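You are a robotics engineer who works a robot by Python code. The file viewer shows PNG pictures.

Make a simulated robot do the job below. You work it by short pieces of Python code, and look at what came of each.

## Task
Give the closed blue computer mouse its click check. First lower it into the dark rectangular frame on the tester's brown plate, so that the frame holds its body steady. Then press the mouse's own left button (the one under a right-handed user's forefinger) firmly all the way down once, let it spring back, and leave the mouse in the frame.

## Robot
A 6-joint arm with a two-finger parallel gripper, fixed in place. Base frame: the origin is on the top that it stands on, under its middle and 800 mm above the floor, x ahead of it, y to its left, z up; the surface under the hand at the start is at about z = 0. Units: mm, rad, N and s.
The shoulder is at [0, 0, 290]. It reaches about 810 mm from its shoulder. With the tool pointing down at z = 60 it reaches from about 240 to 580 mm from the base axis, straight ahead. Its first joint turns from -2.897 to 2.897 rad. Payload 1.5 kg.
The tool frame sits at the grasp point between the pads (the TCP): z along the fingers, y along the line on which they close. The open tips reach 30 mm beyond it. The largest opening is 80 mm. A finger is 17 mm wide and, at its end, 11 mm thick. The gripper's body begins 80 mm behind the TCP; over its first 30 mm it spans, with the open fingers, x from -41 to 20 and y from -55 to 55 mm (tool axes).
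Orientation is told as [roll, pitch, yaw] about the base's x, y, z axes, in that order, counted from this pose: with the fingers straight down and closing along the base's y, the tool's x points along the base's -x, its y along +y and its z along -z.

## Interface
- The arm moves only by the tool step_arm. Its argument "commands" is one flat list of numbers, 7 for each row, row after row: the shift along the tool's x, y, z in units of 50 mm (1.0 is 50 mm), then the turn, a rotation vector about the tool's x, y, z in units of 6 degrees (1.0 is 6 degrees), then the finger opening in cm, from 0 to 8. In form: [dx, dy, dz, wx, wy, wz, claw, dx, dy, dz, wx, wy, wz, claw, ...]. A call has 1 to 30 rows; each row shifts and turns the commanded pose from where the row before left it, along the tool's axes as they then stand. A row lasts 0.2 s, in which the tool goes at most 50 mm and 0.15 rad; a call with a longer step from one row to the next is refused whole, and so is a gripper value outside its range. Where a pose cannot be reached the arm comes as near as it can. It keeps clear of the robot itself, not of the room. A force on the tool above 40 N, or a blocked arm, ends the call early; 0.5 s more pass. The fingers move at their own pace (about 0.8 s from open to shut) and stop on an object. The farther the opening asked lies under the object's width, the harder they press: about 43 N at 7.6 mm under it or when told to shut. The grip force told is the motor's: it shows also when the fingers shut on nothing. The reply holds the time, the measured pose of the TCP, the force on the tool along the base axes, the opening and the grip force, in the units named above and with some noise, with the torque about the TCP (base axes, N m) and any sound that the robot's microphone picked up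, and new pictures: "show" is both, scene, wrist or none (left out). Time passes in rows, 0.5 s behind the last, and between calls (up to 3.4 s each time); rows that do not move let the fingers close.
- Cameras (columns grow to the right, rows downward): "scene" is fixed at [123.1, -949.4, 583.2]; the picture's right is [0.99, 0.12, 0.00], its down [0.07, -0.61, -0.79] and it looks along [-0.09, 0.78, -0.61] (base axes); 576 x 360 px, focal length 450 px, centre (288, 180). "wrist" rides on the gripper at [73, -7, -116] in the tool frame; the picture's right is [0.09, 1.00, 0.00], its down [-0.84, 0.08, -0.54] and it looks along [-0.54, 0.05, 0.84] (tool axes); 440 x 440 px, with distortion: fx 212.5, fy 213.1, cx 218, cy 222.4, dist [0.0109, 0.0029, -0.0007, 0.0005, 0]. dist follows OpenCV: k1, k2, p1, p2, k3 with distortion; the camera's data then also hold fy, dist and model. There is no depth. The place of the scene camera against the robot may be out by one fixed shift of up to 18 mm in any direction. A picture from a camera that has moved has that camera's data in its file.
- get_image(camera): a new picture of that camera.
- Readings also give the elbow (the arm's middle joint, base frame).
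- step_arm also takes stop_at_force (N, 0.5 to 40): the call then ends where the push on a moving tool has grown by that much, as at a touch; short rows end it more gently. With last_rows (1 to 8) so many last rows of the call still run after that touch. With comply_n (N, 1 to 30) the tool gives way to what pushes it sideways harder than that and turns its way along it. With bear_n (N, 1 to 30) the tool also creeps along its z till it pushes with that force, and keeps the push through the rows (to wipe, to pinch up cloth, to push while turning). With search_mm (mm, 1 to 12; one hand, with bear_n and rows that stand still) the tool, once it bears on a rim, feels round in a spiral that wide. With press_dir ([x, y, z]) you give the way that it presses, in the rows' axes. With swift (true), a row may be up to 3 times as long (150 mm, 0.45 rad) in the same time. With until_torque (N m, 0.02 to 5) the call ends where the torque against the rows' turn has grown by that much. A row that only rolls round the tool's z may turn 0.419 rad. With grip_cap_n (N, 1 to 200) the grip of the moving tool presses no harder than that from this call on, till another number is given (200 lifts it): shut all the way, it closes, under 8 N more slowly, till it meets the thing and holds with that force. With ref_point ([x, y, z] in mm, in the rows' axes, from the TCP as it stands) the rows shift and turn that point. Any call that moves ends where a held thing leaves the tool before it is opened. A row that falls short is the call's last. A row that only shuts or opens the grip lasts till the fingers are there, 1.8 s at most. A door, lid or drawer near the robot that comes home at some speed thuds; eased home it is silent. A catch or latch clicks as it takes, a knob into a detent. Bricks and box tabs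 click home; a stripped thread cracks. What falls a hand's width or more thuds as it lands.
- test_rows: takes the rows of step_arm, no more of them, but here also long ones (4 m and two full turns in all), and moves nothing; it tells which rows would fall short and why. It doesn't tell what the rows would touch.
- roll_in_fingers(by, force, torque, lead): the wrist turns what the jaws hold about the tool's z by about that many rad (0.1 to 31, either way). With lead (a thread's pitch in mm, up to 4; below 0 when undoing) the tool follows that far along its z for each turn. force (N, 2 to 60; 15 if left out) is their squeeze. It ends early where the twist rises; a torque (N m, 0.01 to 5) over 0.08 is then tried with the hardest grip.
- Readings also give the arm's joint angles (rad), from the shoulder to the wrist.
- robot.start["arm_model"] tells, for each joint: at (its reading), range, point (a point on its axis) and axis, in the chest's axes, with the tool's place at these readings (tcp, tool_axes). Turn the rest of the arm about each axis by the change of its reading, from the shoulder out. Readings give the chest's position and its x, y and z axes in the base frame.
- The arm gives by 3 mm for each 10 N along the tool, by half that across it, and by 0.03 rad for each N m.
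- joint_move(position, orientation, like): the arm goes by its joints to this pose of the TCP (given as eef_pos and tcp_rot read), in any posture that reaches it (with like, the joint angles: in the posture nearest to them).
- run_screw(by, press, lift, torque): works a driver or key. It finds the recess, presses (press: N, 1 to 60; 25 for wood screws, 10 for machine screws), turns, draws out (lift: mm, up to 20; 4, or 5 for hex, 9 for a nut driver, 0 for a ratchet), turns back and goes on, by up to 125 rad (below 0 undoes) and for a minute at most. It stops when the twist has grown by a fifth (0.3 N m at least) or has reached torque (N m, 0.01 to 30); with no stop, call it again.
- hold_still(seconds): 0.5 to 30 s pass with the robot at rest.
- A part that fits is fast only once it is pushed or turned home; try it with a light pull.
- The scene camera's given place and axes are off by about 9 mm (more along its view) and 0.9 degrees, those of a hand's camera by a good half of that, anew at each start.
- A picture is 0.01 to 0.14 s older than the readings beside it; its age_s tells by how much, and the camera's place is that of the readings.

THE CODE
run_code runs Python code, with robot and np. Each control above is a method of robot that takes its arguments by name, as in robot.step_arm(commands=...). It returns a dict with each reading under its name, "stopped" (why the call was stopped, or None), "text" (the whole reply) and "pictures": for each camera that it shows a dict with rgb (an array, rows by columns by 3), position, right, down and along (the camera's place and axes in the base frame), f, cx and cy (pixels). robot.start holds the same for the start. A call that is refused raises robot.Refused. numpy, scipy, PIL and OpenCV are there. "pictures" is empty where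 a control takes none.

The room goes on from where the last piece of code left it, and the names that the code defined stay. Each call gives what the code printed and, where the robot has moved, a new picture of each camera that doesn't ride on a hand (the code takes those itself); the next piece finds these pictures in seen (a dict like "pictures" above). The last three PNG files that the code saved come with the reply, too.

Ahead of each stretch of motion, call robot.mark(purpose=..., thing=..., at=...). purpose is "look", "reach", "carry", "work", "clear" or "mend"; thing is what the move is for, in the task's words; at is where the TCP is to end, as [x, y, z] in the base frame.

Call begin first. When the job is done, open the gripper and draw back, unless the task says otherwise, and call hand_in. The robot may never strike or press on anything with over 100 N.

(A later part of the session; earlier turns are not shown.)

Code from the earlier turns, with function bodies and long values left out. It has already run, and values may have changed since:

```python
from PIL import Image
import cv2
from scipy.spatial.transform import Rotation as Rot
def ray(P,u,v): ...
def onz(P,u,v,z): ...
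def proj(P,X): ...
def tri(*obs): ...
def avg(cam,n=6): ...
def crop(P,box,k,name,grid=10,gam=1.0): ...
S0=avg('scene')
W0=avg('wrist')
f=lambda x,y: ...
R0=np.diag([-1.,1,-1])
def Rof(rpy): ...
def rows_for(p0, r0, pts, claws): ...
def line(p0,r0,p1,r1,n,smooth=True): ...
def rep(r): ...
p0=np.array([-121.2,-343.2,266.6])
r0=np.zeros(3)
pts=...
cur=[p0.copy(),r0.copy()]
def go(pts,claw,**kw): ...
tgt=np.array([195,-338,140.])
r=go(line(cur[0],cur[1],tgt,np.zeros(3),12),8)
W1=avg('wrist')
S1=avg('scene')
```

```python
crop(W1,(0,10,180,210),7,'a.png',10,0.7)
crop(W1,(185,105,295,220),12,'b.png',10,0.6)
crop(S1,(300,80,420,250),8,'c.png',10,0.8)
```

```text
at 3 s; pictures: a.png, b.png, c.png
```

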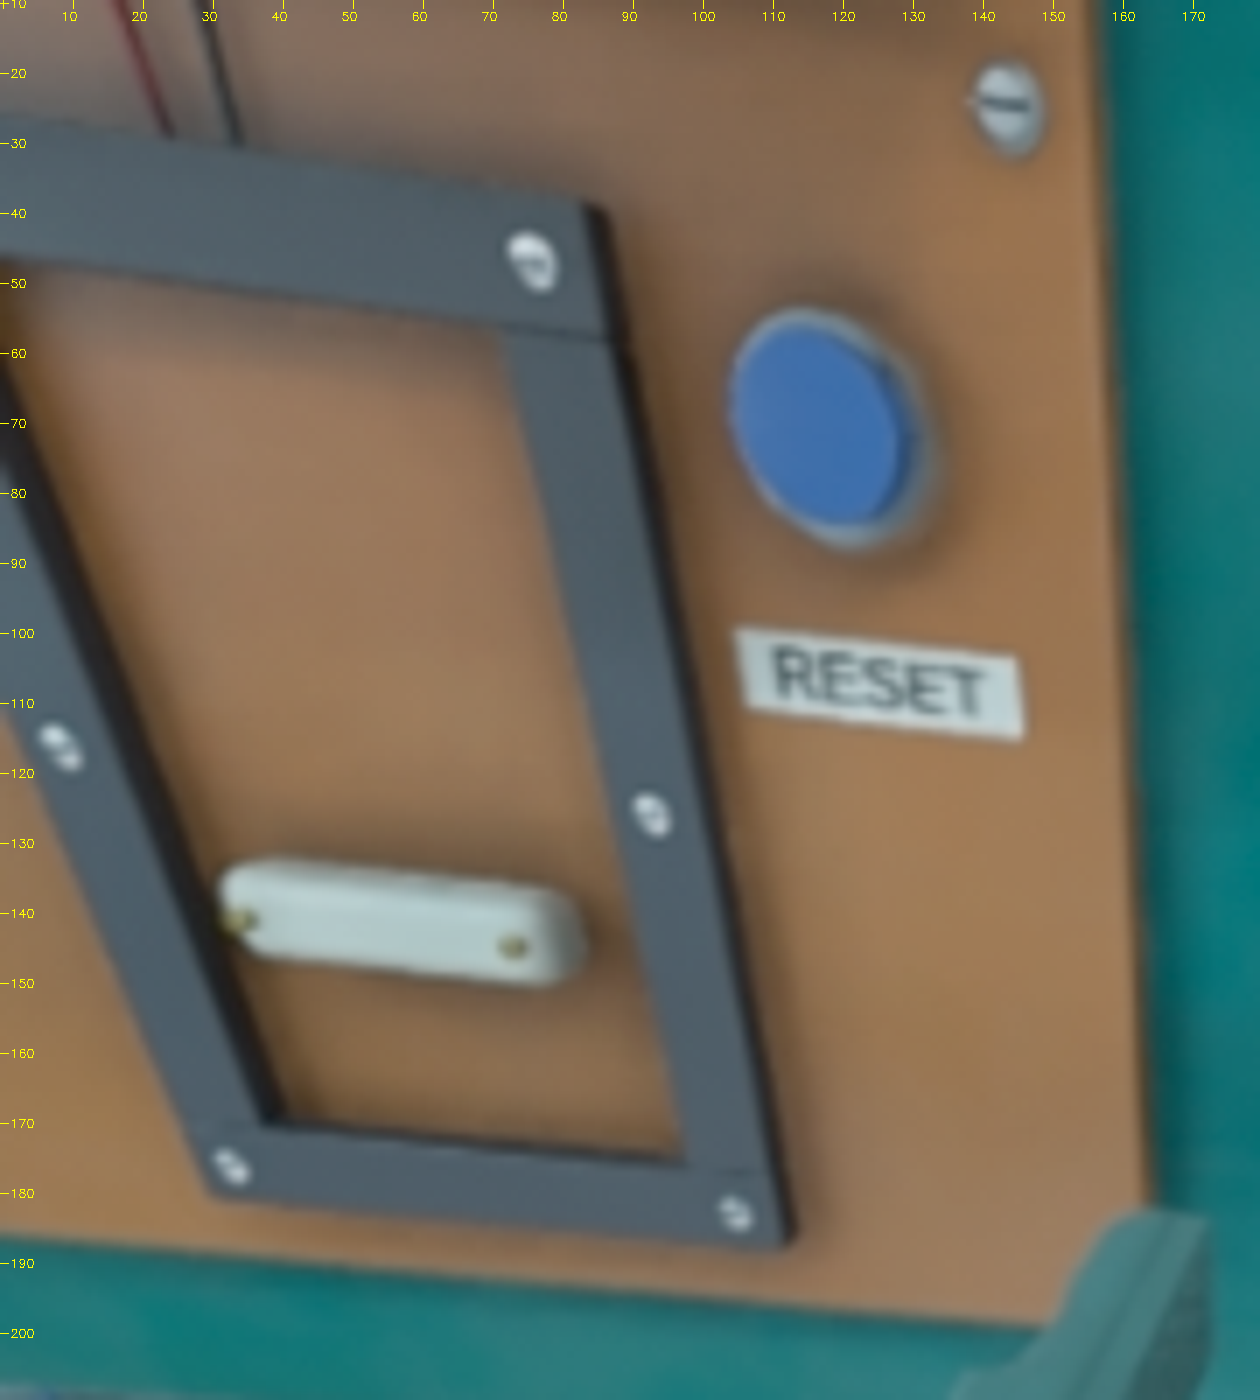

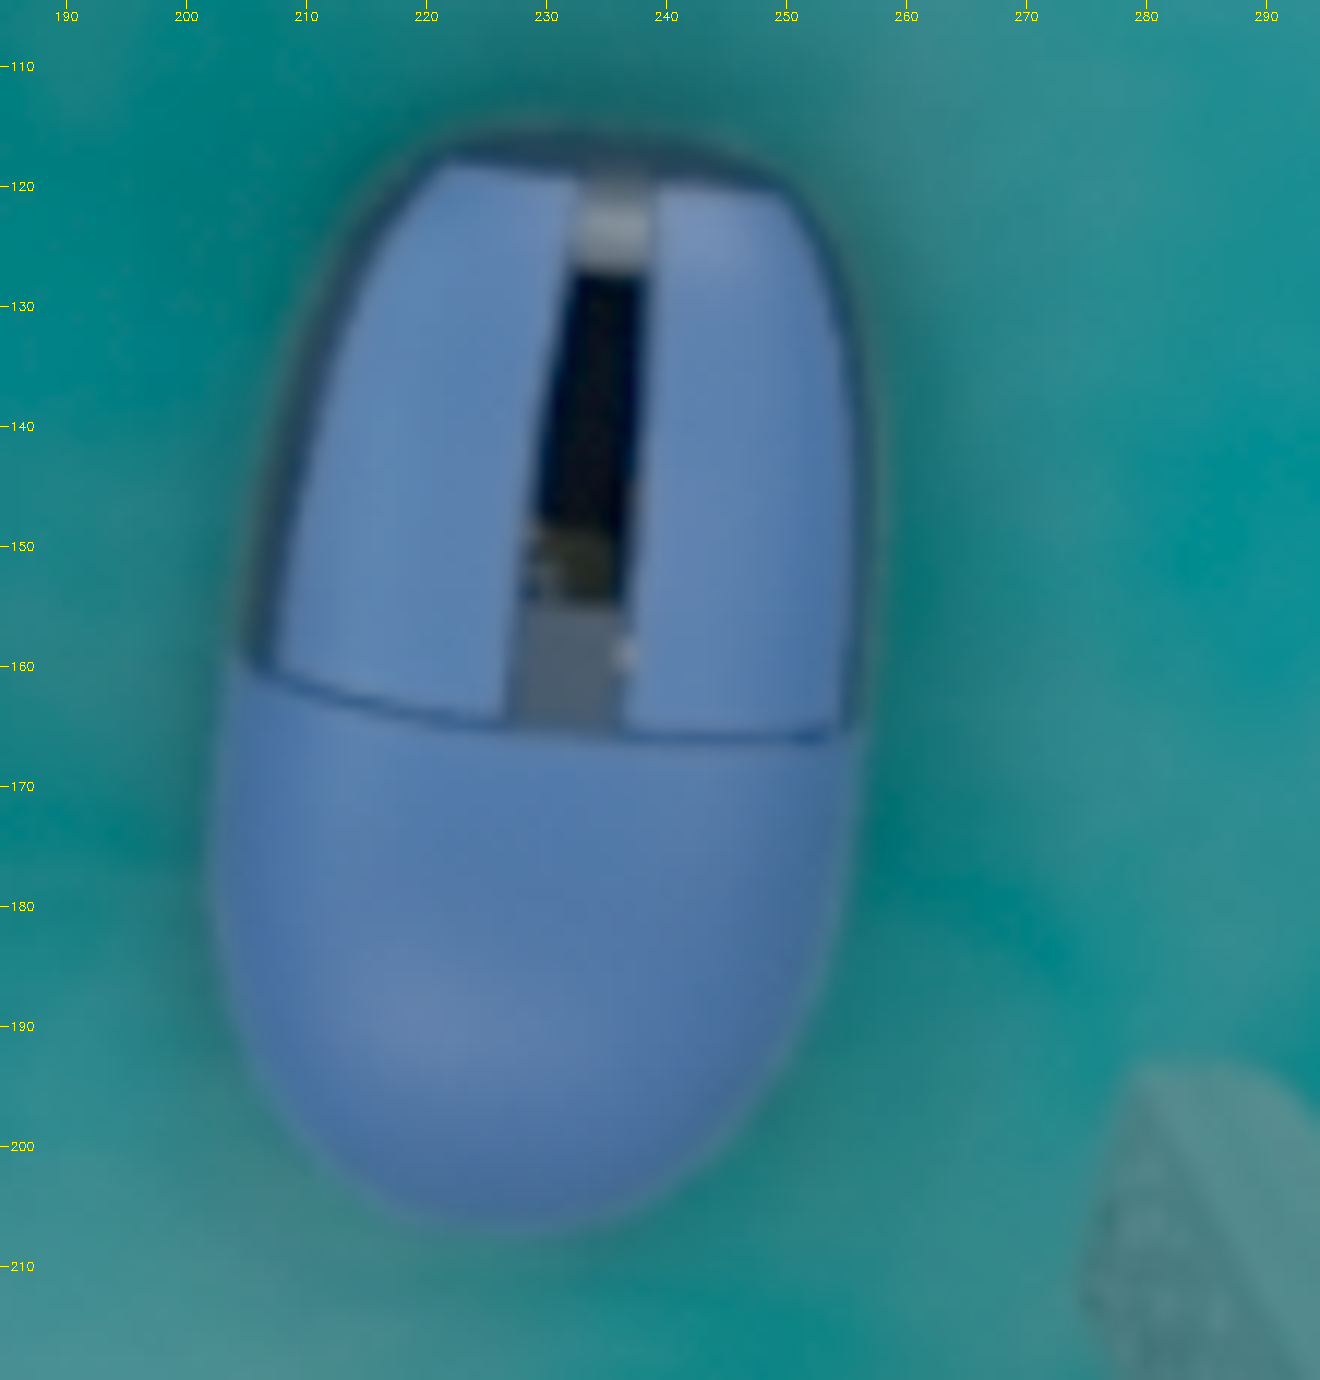

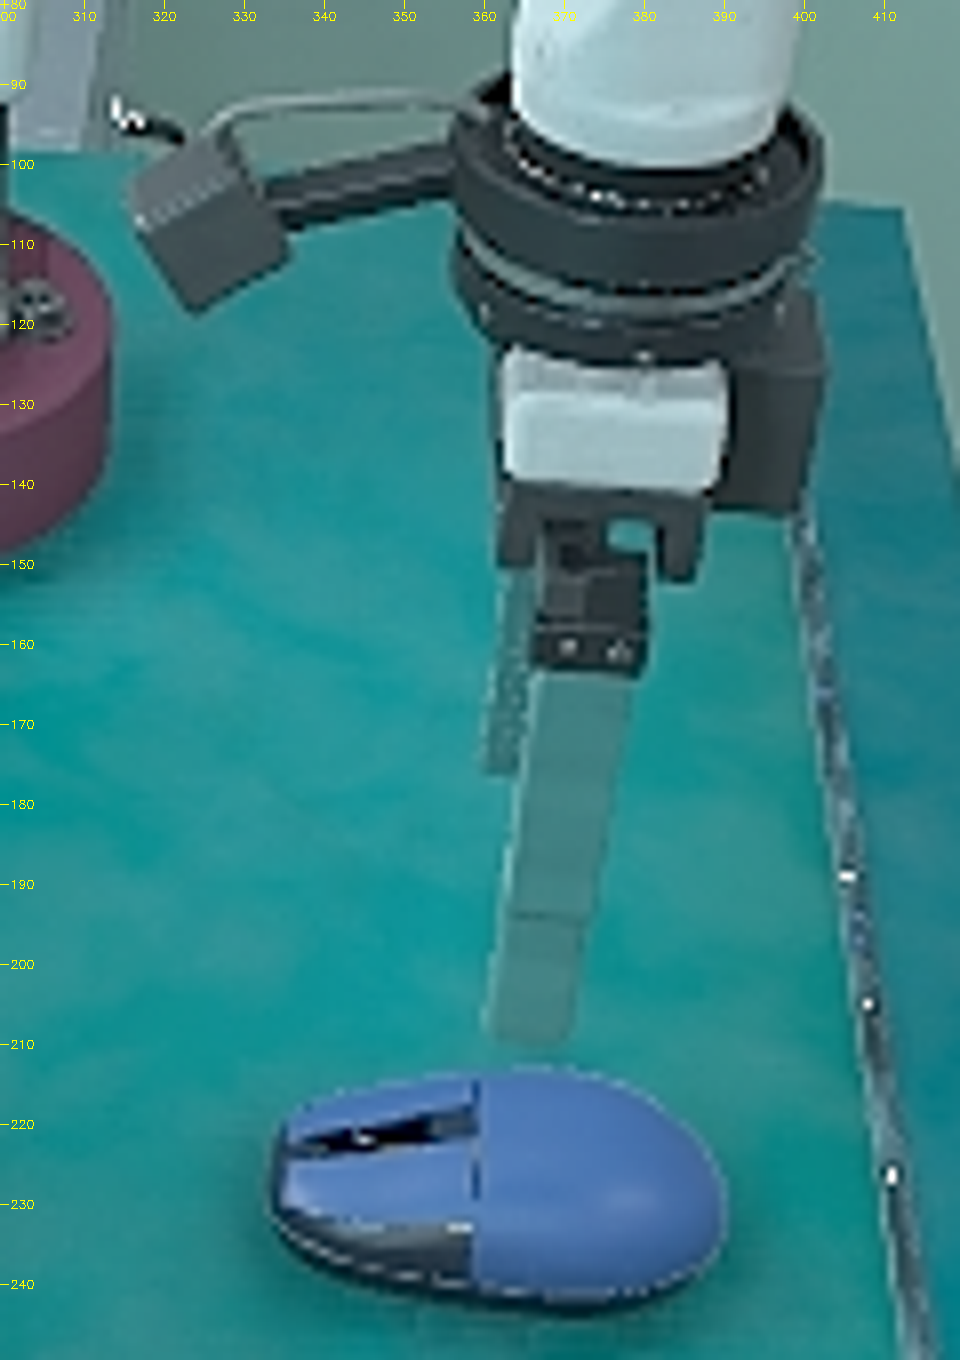

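```python
from scipy.optimize import least_squares
C=lambda x0,y0,k:(lambda x,y:(x0+x/k-.5,y0+y/k-.5))
a=C(0,10,7);b=C(185,105,12);sc=C(190,190,7);w0=C(0,160,6);sm=C(320,200,16);c1=C(300,80,8);s3=C(0,0,3);w2=C(0,0,2);wf=C(110,165,7)
views={'S':(S0,None),'W0':(W0,(p0,r0)),'W1':(W1,(np.array([195,-338,140.]),r0))}
# nominal camera in tool frame
def camtool(P,p,r):
    R=Rof(r);return R.T@(P['position']-p),R.T@np.stack([P['right'],P['down'],P['along']],1)
ct,cR=camtool(W0,np.array(robot.start['eef_pos']),robot.start['tcp_rot']);print(ct,cR)
print(camtool(W1,np.array(r['eef_pos']),r['tcp_rot']))
obs={
'scrA':[('S',sc(815,655)),('W1',a(532,261))],
'scrB':[('S',sc(1085,683)),('W1',a(651,815))],
'scrC':[('S',sc(1362,710)),('W1',a(735,1214)),('W0',w0(926,728))],
'scrD':[('S',sc(1382,1026)),('W1',a(232,1167))],
'scrE':[('S',sc(1079,993)),('W1',a(61,747))],
'inFR':[('S',sc(843,682)),('W1',a(494,326))],
'inBR':[('S',sc(1331,733)),('W1',a(688,1166))],
'inBL':[('S',sc(1345,995)),('W1',a(263,1126))],
'outFR':[('S',sc(790,633)),('W1',a(580,200))],
'outBR':[('S',sc(1390,693)),('W1',a(783,1248))],
'outBL':[('S',sc(1413,1060)),('W1',a(213,1197))],
'pscr1':[('S',sc(747,480)),('W1',a(1005,104)),('W0',w0(1064,444))],
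'pscr2':[('S',sc(1391,542)),('W0',w0(1067,745))],
'plBR':[('S',sc(1428,521)),('W0',w0(1096,757))],
'reset':[('S',sc(882,543)),('W1',a(815,424))],
'lab1':[('S',sc(985,520)),('W1',a(1016,657))],
'lab2':[('S',sc(1030,524)),('W1',a(1025,740))],
'pinR':[('S',sc(1176,750)),('W1',a(512,946))],
'pinL':[('S',sc(1177,897)),('W1',a(236,920))],
'mLf':[('S',sm(255,408)),('W1',b(572,178))],
'mRf':[('S',sm(257,364)),('W1',b(658,184))],
'mLb':[('S',sm(632,358)),('W1',b(508,726))],
'mRb':[('S',sm(632,286)),('W1',b(624,736))],
'mLo':[('S',sm(245,492)),('W1',b(442,160))],
'clip':[('S',s3(505,791)),('W0',w2(302,243))],
'card1':[('S',s3(423,573)),('W0',w2(585,66))],
'card2':[('S',s3(347,725)),('W0',w2(366,54))],
'box1':[('S',sc(100,825)),('W0',w0(122,316))],
}
planes={'frame':['scrA','scrB','scrC','scrD','scrE','inFR','inBR','inBL','outFR','outBR','outBL'],'plate':['plBR','lab1','lab2']}
zfix={'card1':0,'card2':0}
toolw=[((8.5,-40,30),wf(441,132)),((8.5,40,30),wf(1190,201)),((-8.5,40,30),wf(1148,330))]
tools=[(p0,r0,(0,-50,30),s3(507,399)),(p0,r0,(0,40,30),s3(558,314)),(np.array([195,-338,140.]),r0,(0,-50,30),c1(530,1045)),(np.array([195,-338,140.]),r0,(8.5,40,30),c1(483,773))]
def cam(name,x):
    P,pose=views[name];Q=dict(P)
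    if pose is None:
        M=Rot.from_rotvec(x[9:12]).as_matrix()@np.stack([P['right'],P['down'],P['along']],1);Q['position']=P['position']+x[6:9]
    else:
        R=Rof(pose[1]);M=R@Rot.from_rotvec(x[3:6]).as_matrix()@cR;Q['position']=pose[0]+R@(ct+x[:3])
    Q['right'],Q['down'],Q['along']=M.T;return Q
def ba(show=True):
    global X,xs,CAM
    names=list(obs)
    x0=np.concatenate([np.zeros(12)]+[tri(*[(views[v][0],*uv) for v,uv in obs[n]])[0] for n in names])
    def res(x,det=False):
        cs={v:cam(v,x) for v in views};Xs={n:x[12+3*i:15+3*i] for i,n in enumerate(names)};o=[]
        for n in names:
            e=[proj(cs[v],Xs[n])[0]-uv for v,uv in obs[n]]
            if det: print(n,Xs[n],np.abs(e).max().round(2))
            o+=[q/.5 for q in e]
        for t,uv in toolw:
            e=proj(cs['W0'],p0+R0@np.array(t))[0]-uv;o.append(e/.6)
            if det: print('tw',e)
        for p,rr,t,uv in tools:
            e=proj(cs['S'],p+Rof(rr)@np.array(t))[0]-uv;o.append(e/.7)
            if det: print('ts',e)
        for pl in planes.values():
            z=np.array([Xs[n][2] for n in pl]);o.append((z-z.mean())/.5)
        o.append(np.array([(Xs[n][2]-z)/1. for n,z in zfix.items()]))
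        o+=[x[:3]/3,x[3:6]/.006,x[6:9]/10,x[9:12]/.012]
        return np.concatenate(o)
    sol=least_squares(res,x0,loss='soft_l1',x_scale='jac');xs=sol.x
    print('cam',xs[:3],xs[3:6]*1000,xs[6:9],xs[9:12]*1000,sol.cost);res(xs,show)
    X={n:xs[12+3*i:15+3*i] for i,n in enumerate(names)};CAM={v:cam(v,xs) for v in views}
ba()
```

```text
[  73.66   -7.01 -115.99] [[ 0.09 -0.84 -0.54]
 [ 1.    0.08  0.05]
 [ 0.   -0.54  0.84]]
(array([  73.46,   -7.91, -115.89]), array([[ 0.09, -0.84, -0.54],
       [ 1.  ,  0.08,  0.05],
       [ 0.  , -0.54,  0.84]]))
cam [ 0.43 -5.07 -3.54] [ 2.65 -1.96 -2.58] [  1.41 -10.07  23.29] [  1.09 -14.17  -0.18] 12.675246575291292
scrA [ 107.33 -478.36   17.1 ] 0.18
scrB [ 170.82 -478.58   17.13] 0.28
scrC [ 234.43 -478.78   17.18] 0.36
scrD [ 234.3  -561.53   17.18] 0.17
scrE [ 170.57 -561.38   17.11] 0.12
inFR [ 114.4  -485.09   17.02] 0.13
inBR [ 226.77 -485.35   16.94] 0.13
inBL [ 226.77 -554.3    16.88] 0.11
outFR [ 100.83 -471.18   16.78] 0.36
outBR [ 240.73 -472.06   16.92] 0.3
outBL [ 240.6  -567.63   16.72] 0.37
pscr1 [  85.74 -419.81   10.44] 0.54
pscr2 [ 245.1 -421.1   12.1] 0.09
plBR [ 255.33 -409.82    9.25] 0.25
reset [ 120.45 -444.73   20.57] 0.02
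lab1 [ 145.47 -424.57    9.45] 0.15
lab2 [ 156.41 -424.33    9.42] 0.1
pinR [ 190.52 -500.32   24.  ] 0.06
pinL [ 190.65 -539.8    24.52] 0.09
mLf [ 150.64 -333.77   17.57] 0.14
mRf [ 150.43 -326.36   17.72] 0.24
mLb [ 193.68 -334.67   31.81] 0.05
mRb [ 193.21 -324.24   33.42] 0.15
mLo [ 150.54 -344.97   14.66] 0.12
clip [-134.31 -460.13   11.01] 0.11
card1 [-260.43 -262.45   -0.06] 0.39
card2 [-252.81 -410.77   -0.25] 0.15
box1 [ -15.71 -621.38  124.97] 0.1
tw [1.22 0.2 ]
tw [-1.05 -0.33]
tw [-0.28  0.36]
ts [-0.4  -0.37]
ts [-0.2   0.01]
ts [-0.37 -0.7 ]
ts [-0.19  0.21]
at 3 s; pictures: none, as the robot has not moved
```

```python
def ortho(P,z,xr,yr,k,gam=.7):
    # rows: x, cols: y
    xs_=np.arange(xr[0],xr[1],1/k);ys=np.arange(yr[0],yr[1],1/k)
    G=np.stack(np.meshgrid(xs_,ys,indexing='ij'),-1).reshape(-1,2)
    uv=proj(P,np.c_[G,np.full(len(G),z)]).reshape(len(xs_),len(ys),2).astype(np.float32)
    im=cv2.remap((255*(P['rgb']/255.)**gam).astype(np.uint8),uv[...,0],uv[...,1],cv2.INTER_CUBIC)
    for x in range(-(-xr[0]//10)*10,xr[1],10):
        cv2.putText(im,str(x),(0,int((x-xr[0])*k)+4),0,.4,(255,255,0),1)
        for y in range(-(-yr[0]//10)*10,yr[1],10):
            cv2.circle(im,(int((y-yr[0])*k),int((x-xr[0])*k)),1,(255,255,0),-1)
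    for y in range(-(-yr[0]//10)*10,yr[1],10): cv2.putText(im,str(y),(int((y-yr[0])*k)-18,12),0,.4,(255,255,0),1)
    return im
Image.fromarray(np.hstack([ortho(CAM[v],6,(135,265),(-375,-285),7) for v in ('W1','S')])).save('a.png')
for n,p in dict(nose=(615,122),L1=(232,660),L2=(207,860),L3=(222,1000),R1=(868,730),R2=(850,900),R3=(812,1030),tail=(515,1238)).items(): print(n,onz(CAM['W1'],*b(*p),7))
for n,p in dict(nose=(217,460),tail=(1133,490),seamL=(628,660),seamL2=(820,668),botL=(830,714)).items(): print(n,onz(CAM['S'],*sm(*p),7),onz(CAM['S'],*sm(*p),0))
```

```text
nose [ 147.08 -329.89    7.  ]
L1 [ 197.67 -360.98    7.  ]
L2 [ 218.51 -362.38    7.  ]
L3 [ 233.92 -359.98    7.  ]
R1 [ 198.64 -297.      7.  ]
R2 [ 216.49 -295.39    7.  ]
R3 [ 231.35 -296.66    7.  ]
tail [ 259.65 -325.41    7.  ]
nose [ 147.17 -332.03    7.  ] [ 147.43 -324.71    0.  ]
tail [ 255.72 -323.02    7.  ] [ 257.25 -315.58    0.  ]
seamL [ 195.66 -359.09    7.  ] [ 196.49 -352.08    0.  ]
seamL2 [ 217.76 -357.52    7.  ] [ 218.85 -350.49    0.  ]
botL [ 218.69 -364.78    7.  ] [ 219.79 -357.83    0.  ]
at 3 s; pictures: a.png
```

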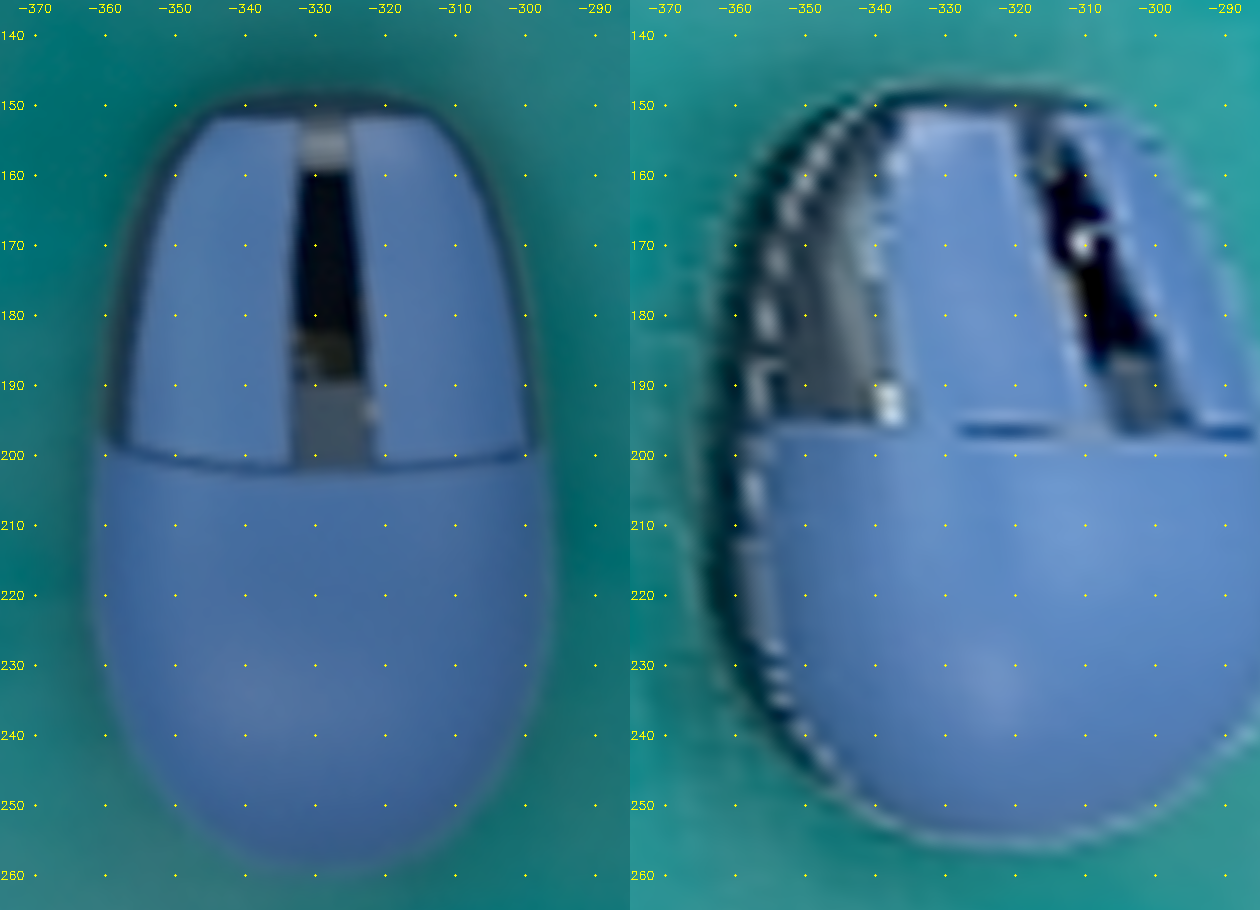

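```python
G=np.array([210,-329,40.5])
def bez(ctrl,n,r_from,r_to):
    from math import comb
    ctrl=np.array(ctrl,float);m=len(ctrl)-1
    u=np.linspace(0,1,400);B=sum(comb(m,i)*(u**i*(1-u)**(m-i))[:,None]*ctrl[i] for i in range(m+1))
    L=np.r_[0,np.cumsum(np.linalg.norm(np.diff(B,axis=0),axis=1))];L/=L[-1]
    t=0.5-0.5*np.cos(np.pi*np.arange(1,n+1)/n)
    return [(np.array([np.interp(s,L,B[:,k]) for k in range(3)]),np.array(r_from)+(np.array(r_to)-r_from)*s) for s in t]
robot.mark(purpose='reach',thing='blue computer mouse',at=list(G))
r=go(bez([cur[0],[210,-329,115],[210,-329,90],G],8,cur[1],r0),8)
W2=avg('wrist');S2=avg('scene')
views['W2']=(W2,(G.copy(),r0))
crop(W2,(0,0,440,440),3,'w.png',20,.7)
crop(W2,(160,90,300,270),7,'b.png',10,.6)
crop(S2,(320,180,410,260),12,'c.png',10,0.8)
```

```text
{'stopped': None, 't': 5.0, 'eef_pos': [209.5, -329.9, 40.3], 'tcp_rot': [0.001, 0.003, 0.001], 'contact_force': [-0.5, 0.2, 0.5], 'moment': [0.0, 0.0, -0.02], 'gripper_width': 79.9, 'gripper_force': 0.1, 'joint angles': [1.004, 0.737, 0.0, 1.878, -0.159, 0.611, -1.157], "joints allow a turn about the tool's z of": [4.189, -1.745]}
at 5 s; pictures: scene, w.png, b.png, c.png
```

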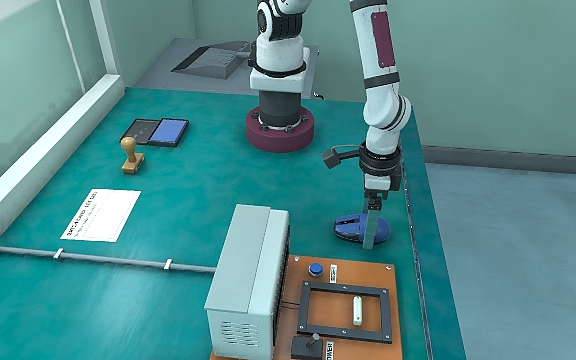

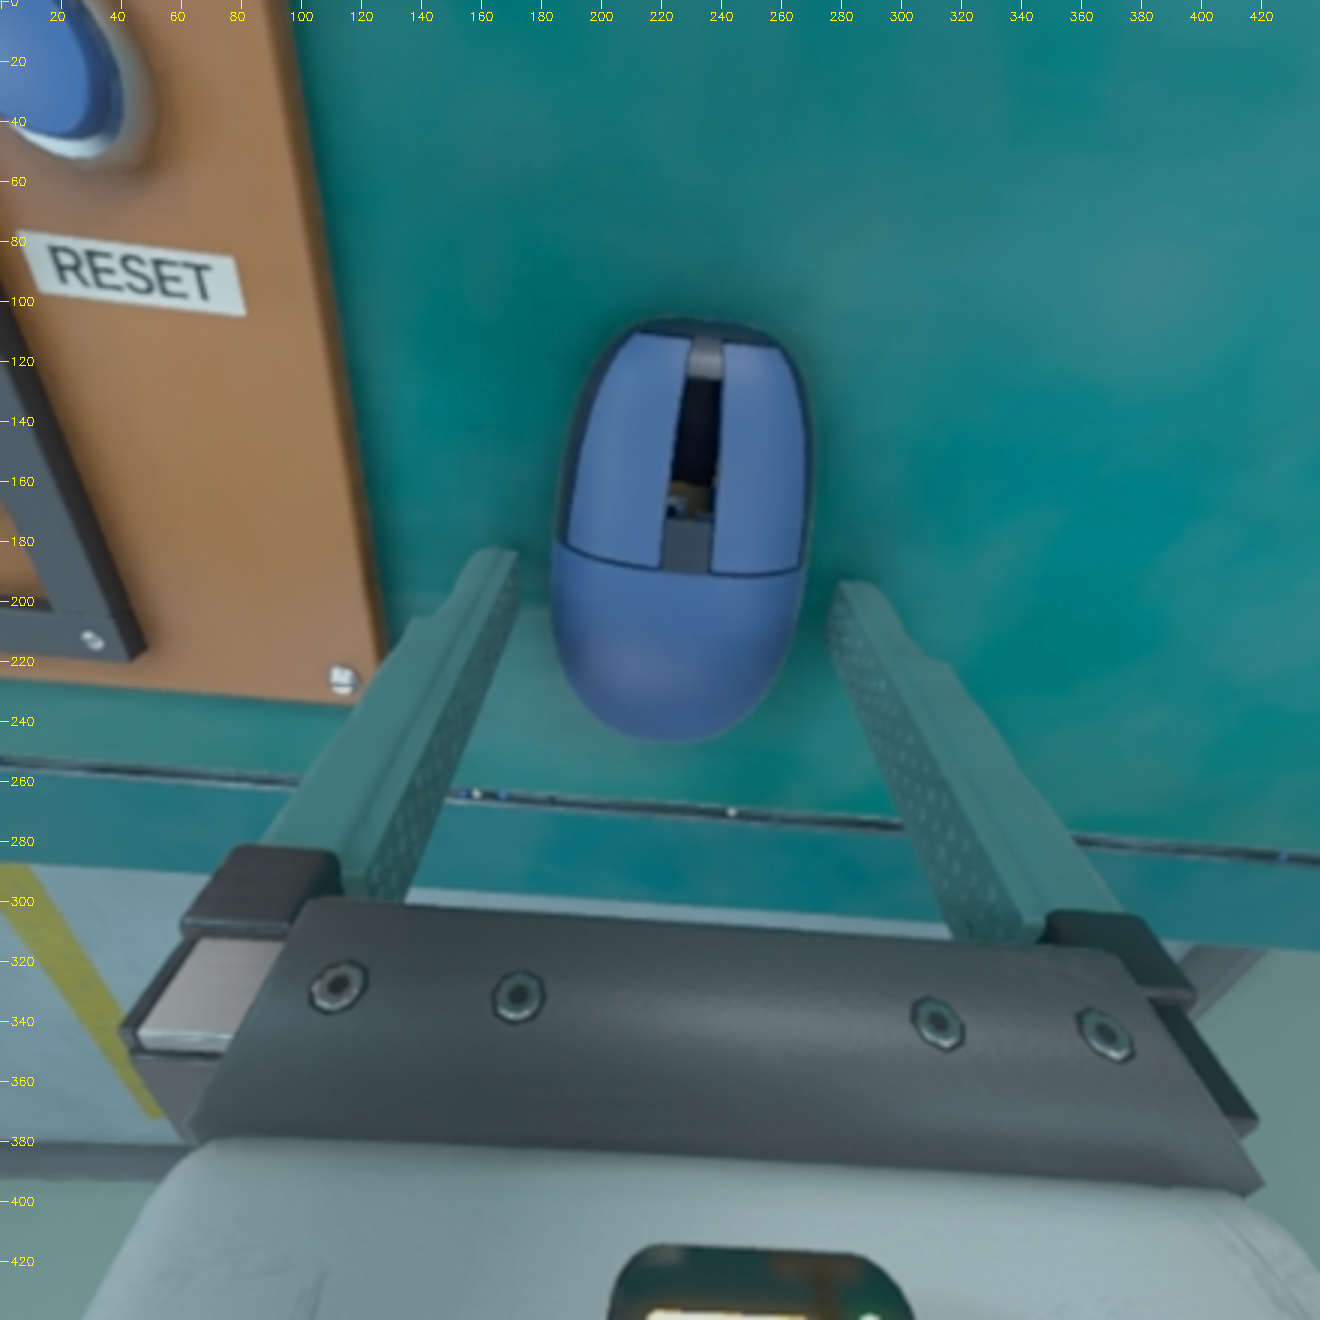

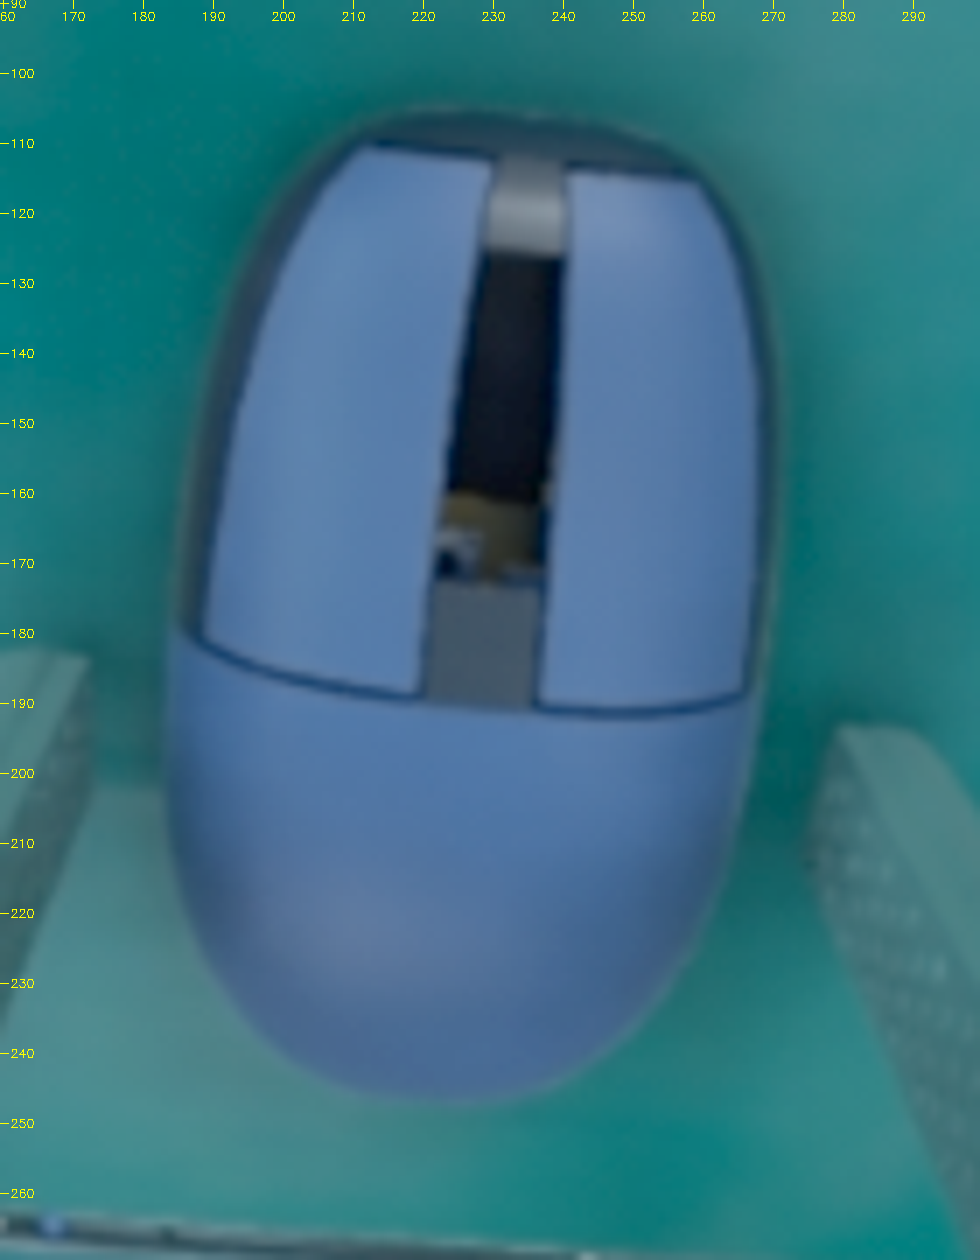

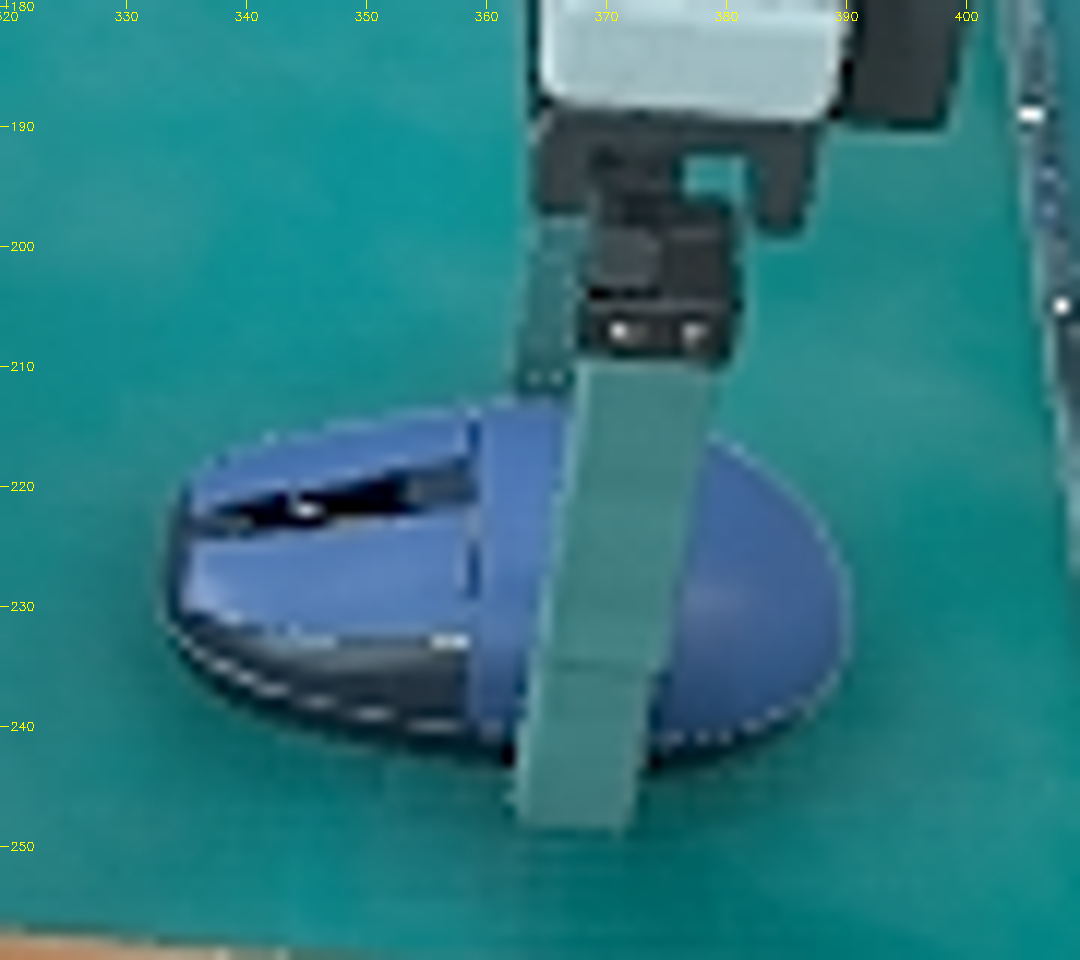

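```python
w3=C(0,0,3);b2=C(160,90,7);c2=C(320,180,12)
obs['scrC'].append(('W2',w3(92,639)));obs['pscr2'].append(('W2',w3(342,680)))
obs['lab1'].append(('W2',w3(233,257)));obs['lab2'].append(('W2',w3(246,316)))
obs['outBR'].append(('W2',w3(129,662)))
obs['mLf'].append(('W2',b2(493,162)));obs['mRf'].append(('W2',b2(567,171)))
obs['mLb'].append(('W2',b2(421,699)));obs['mRb'].append(('W2',b2(537,709)));obs['mLo'].append(('W2',b2(364,146)))
obs['mRo']=[('W1',b(782,194)),('W2',b2(698,184))]
obs['mLbo']=[('W1',b(274,678)),('W2',b2(202,643)),('S',sm(625,530))]
obs['mRbo']=[('W1',b(840,736)),('W2',b2(746,696))]
obs['slotF']=[('W1',b(610,276)),('W2',b2(524,254))]
obs['slotB']=[('W1',b(570,604)),('W2',b2(487,584))]
tools.append((G.copy(),r0,(0,-50,30),c2(572,829)))
ba()
Image.fromarray(np.hstack([ortho(CAM[v],8,(135,265),(-375,-285),7) for v in ('W2','S')])).save('a.png')
```

```text
cam [-0.2  -4.86 -3.74] [ 3.53  1.61 -3.33] [  2.9  -10.19  23.19] [  1.19 -12.61   1.36] 18.78109601454414
scrA [ 107.17 -478.56   17.07] 0.23
scrB [ 170.7  -478.64   17.07] 0.32
scrC [ 233.97 -478.78   17.08] 0.48
scrD [ 234.25 -561.51   17.1 ] 0.15
scrE [ 170.53 -561.52   17.09] 0.15
inFR [ 114.25 -485.28   16.99] 0.13
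inBR [ 226.64 -485.3    16.87] 0.1
inBL [ 226.71 -554.29   16.81] 0.13
outFR [ 100.65 -471.38   16.75] 0.31
outBR [ 240.43 -472.07   16.86] 0.35
outBL [ 240.54 -567.59   16.64] 0.39
pscr1 [  85.4  -419.98   10.11] 0.39
pscr2 [ 244.99 -420.3    10.88] 0.27
plBR [ 254.8 -409.8    9.3] 0.63
reset [ 120.28 -444.84   20.56] 0.05
lab1 [ 145.41 -424.7     9.61] 0.19
lab2 [ 155.75 -424.72    9.69] 0.47
pinR [ 190.44 -500.35   23.93] 0.02
pinL [ 190.61 -539.86   24.49] 0.11
mLf [ 150.21 -333.26   16.98] 0.45
mRf [ 150.12 -326.71   17.95] 0.34
mLb [ 193.37 -334.96   32.06] 0.32
mRb [ 192.88 -324.28   33.24] 0.13
mLo [ 150.27 -344.45   13.97] 0.48
clip [-134.83 -460.23   10.87] 0.18
card1 [-261.3  -262.53   -0.05] 0.39
card2 [-253.56 -410.97   -0.24] 0.14
box1 [ -15.68 -621.37  124.65] 0.14
mRo [ 150.07 -315.43   17.31] 0.18
mLbo [ 193.01 -356.29   24.73] 0.32
mRbo [ 194.31 -302.43   22.36] 0.24
slotF [ 147.08 -335.08   86.82] 0.37
slotB [ 183.09 -330.04   28.47] 0.09
tw [1.04 0.04]
tw [-1.18 -0.37]
tw [-0.4   0.37]
ts [-0.29 -0.35]
ts [-0.03  0.06]
ts [-0.26 -0.75]
ts [-0.02  0.17]
ts [ 0.07 -0.63]
at 5 s; pictures: a.png
```

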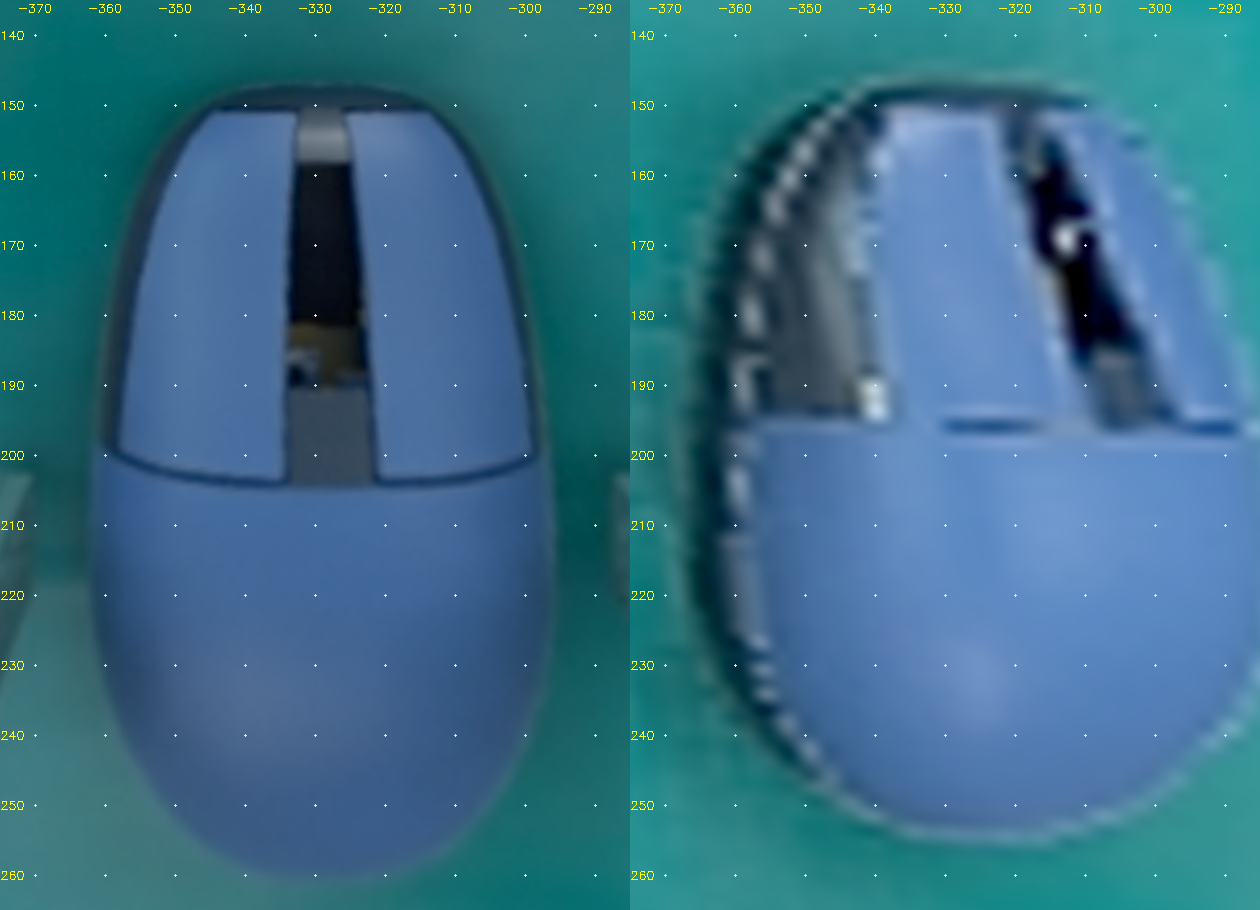

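```python
del obs['slotF']
robot.mark(purpose='reach',thing='blue computer mouse',at=list(G))
r=robot.step_arm(commands=[0,0,0,0,0,0,0],grip_cap_n=18);rep(r)
W3=avg('wrist');S3=avg('scene')
crop(W3,(160,90,300,270),7,'b.png',10,.6)
crop(S3,(320,180,410,260),12,'c.png',10,0.8)
```

```text
{'stopped': None, 't': 6.4, 'eef_pos': [209.9, -329.2, 41.3], 'tcp_rot': [0.001, 0.003, 0.001], 'contact_force': [-0.3, 0.1, 0.7], 'mean force': [-0.01, -0.19, 0.37], 'moment': [0.0, -0.02, 0.0], 'gripper_width': 63.5, 'gripper_force': 16.2, 'joint angles': [1.004, 0.735, 0.0, 1.878, -0.159, 0.614, -1.159], "joints allow a turn about the tool's z of": [4.189, -1.745]}
at 6 s; pictures: scene, b.png, c.png
```

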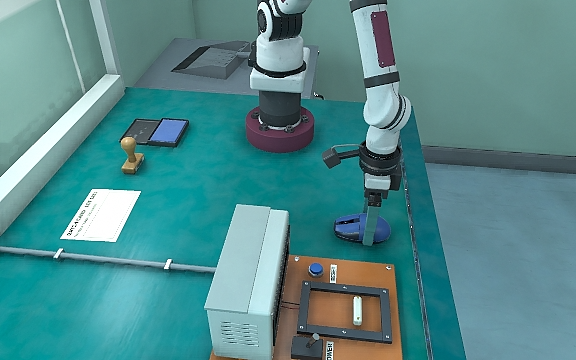

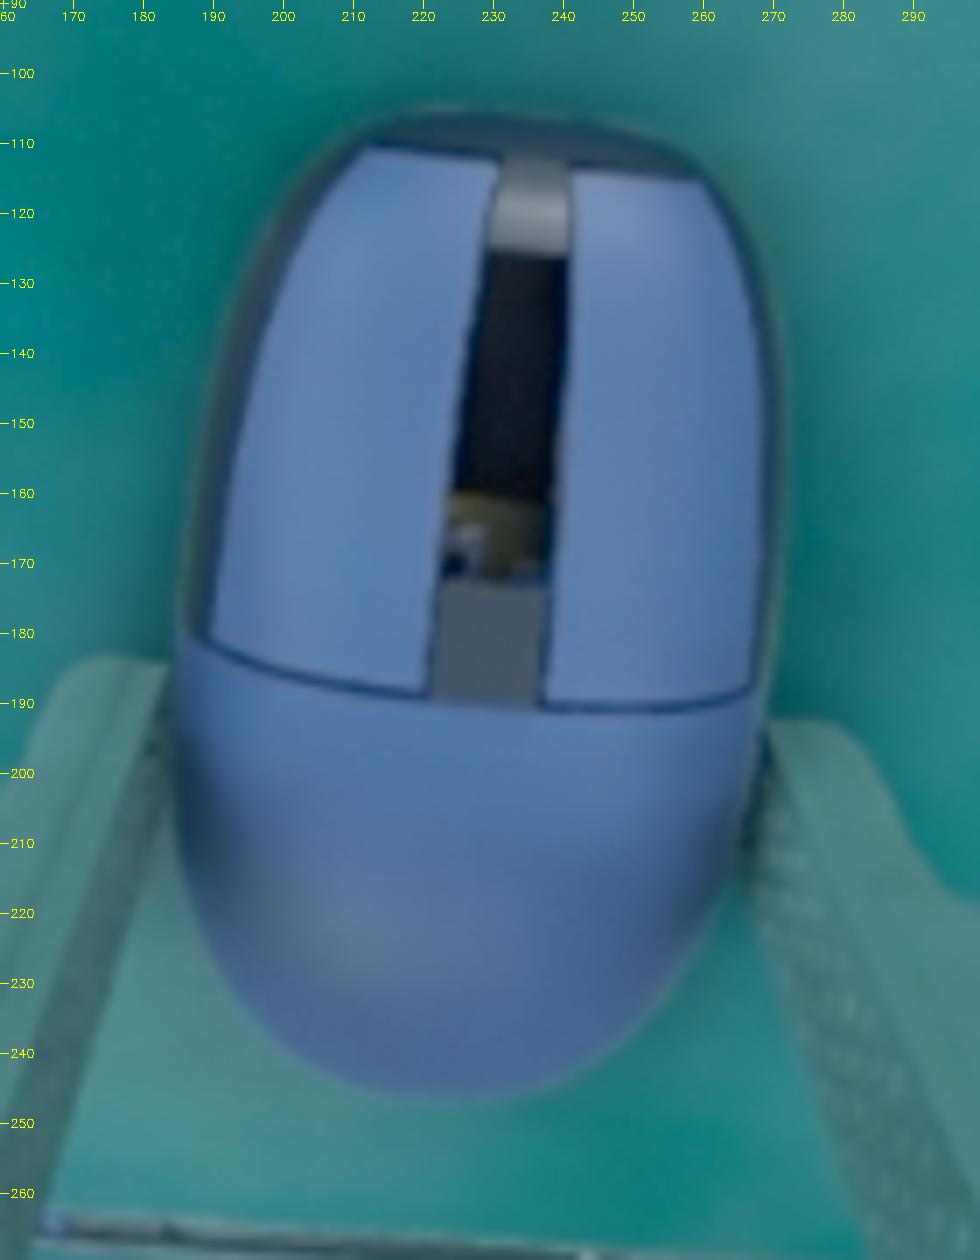

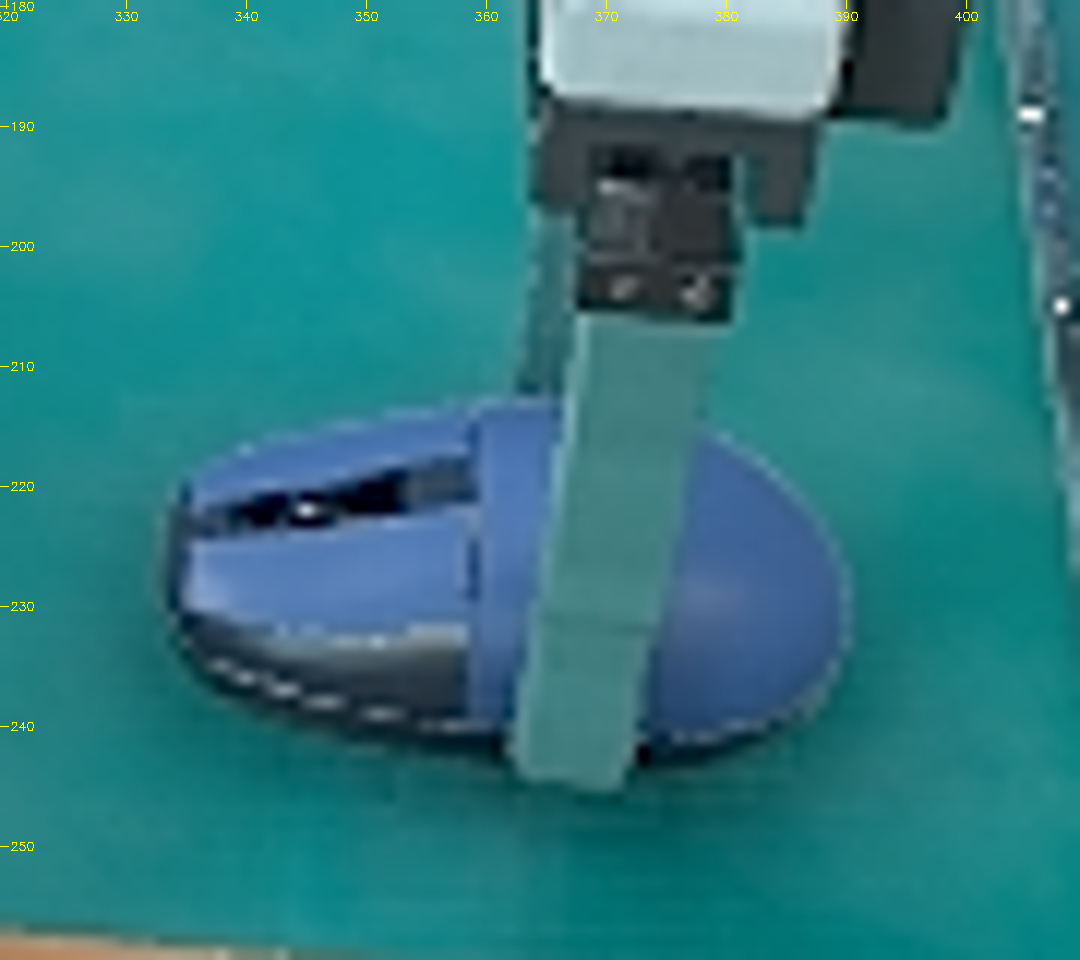

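```python
H=np.array([179.7,-519.8,76.])
robot.mark(purpose='carry',thing='blue computer mouse',at=[179.7,-519.8,50])
r=go(bez([G,G+[0,0,35],[207,-347,92]],6,r0,r0),0)
W4=avg('wrist');S4=avg('scene')
crop(W4,(160,90,300,270),7,'b.png',10,.6)
crop(S4,(320,165,410,245),12,'c.png',10,0.8)
```

```text
{'stopped': None, 't': 8.0, 'eef_pos': [206.5, -346.8, 91.9], 'tcp_rot': [0.001, 0.002, 0.001], 'contact_force': [-0.1, -0.2, 0.0], 'moment': [-0.01, -0.02, 0.0], 'gripper_width': 63.0, 'gripper_force': 16.7, 'joint angles': [1.033, 0.637, 0.0, 1.812, -0.211, 0.806, -1.243], "joints allow a turn about the tool's z of": [4.189, -1.745]}
at 8 s; pictures: scene, b.png, c.png
```

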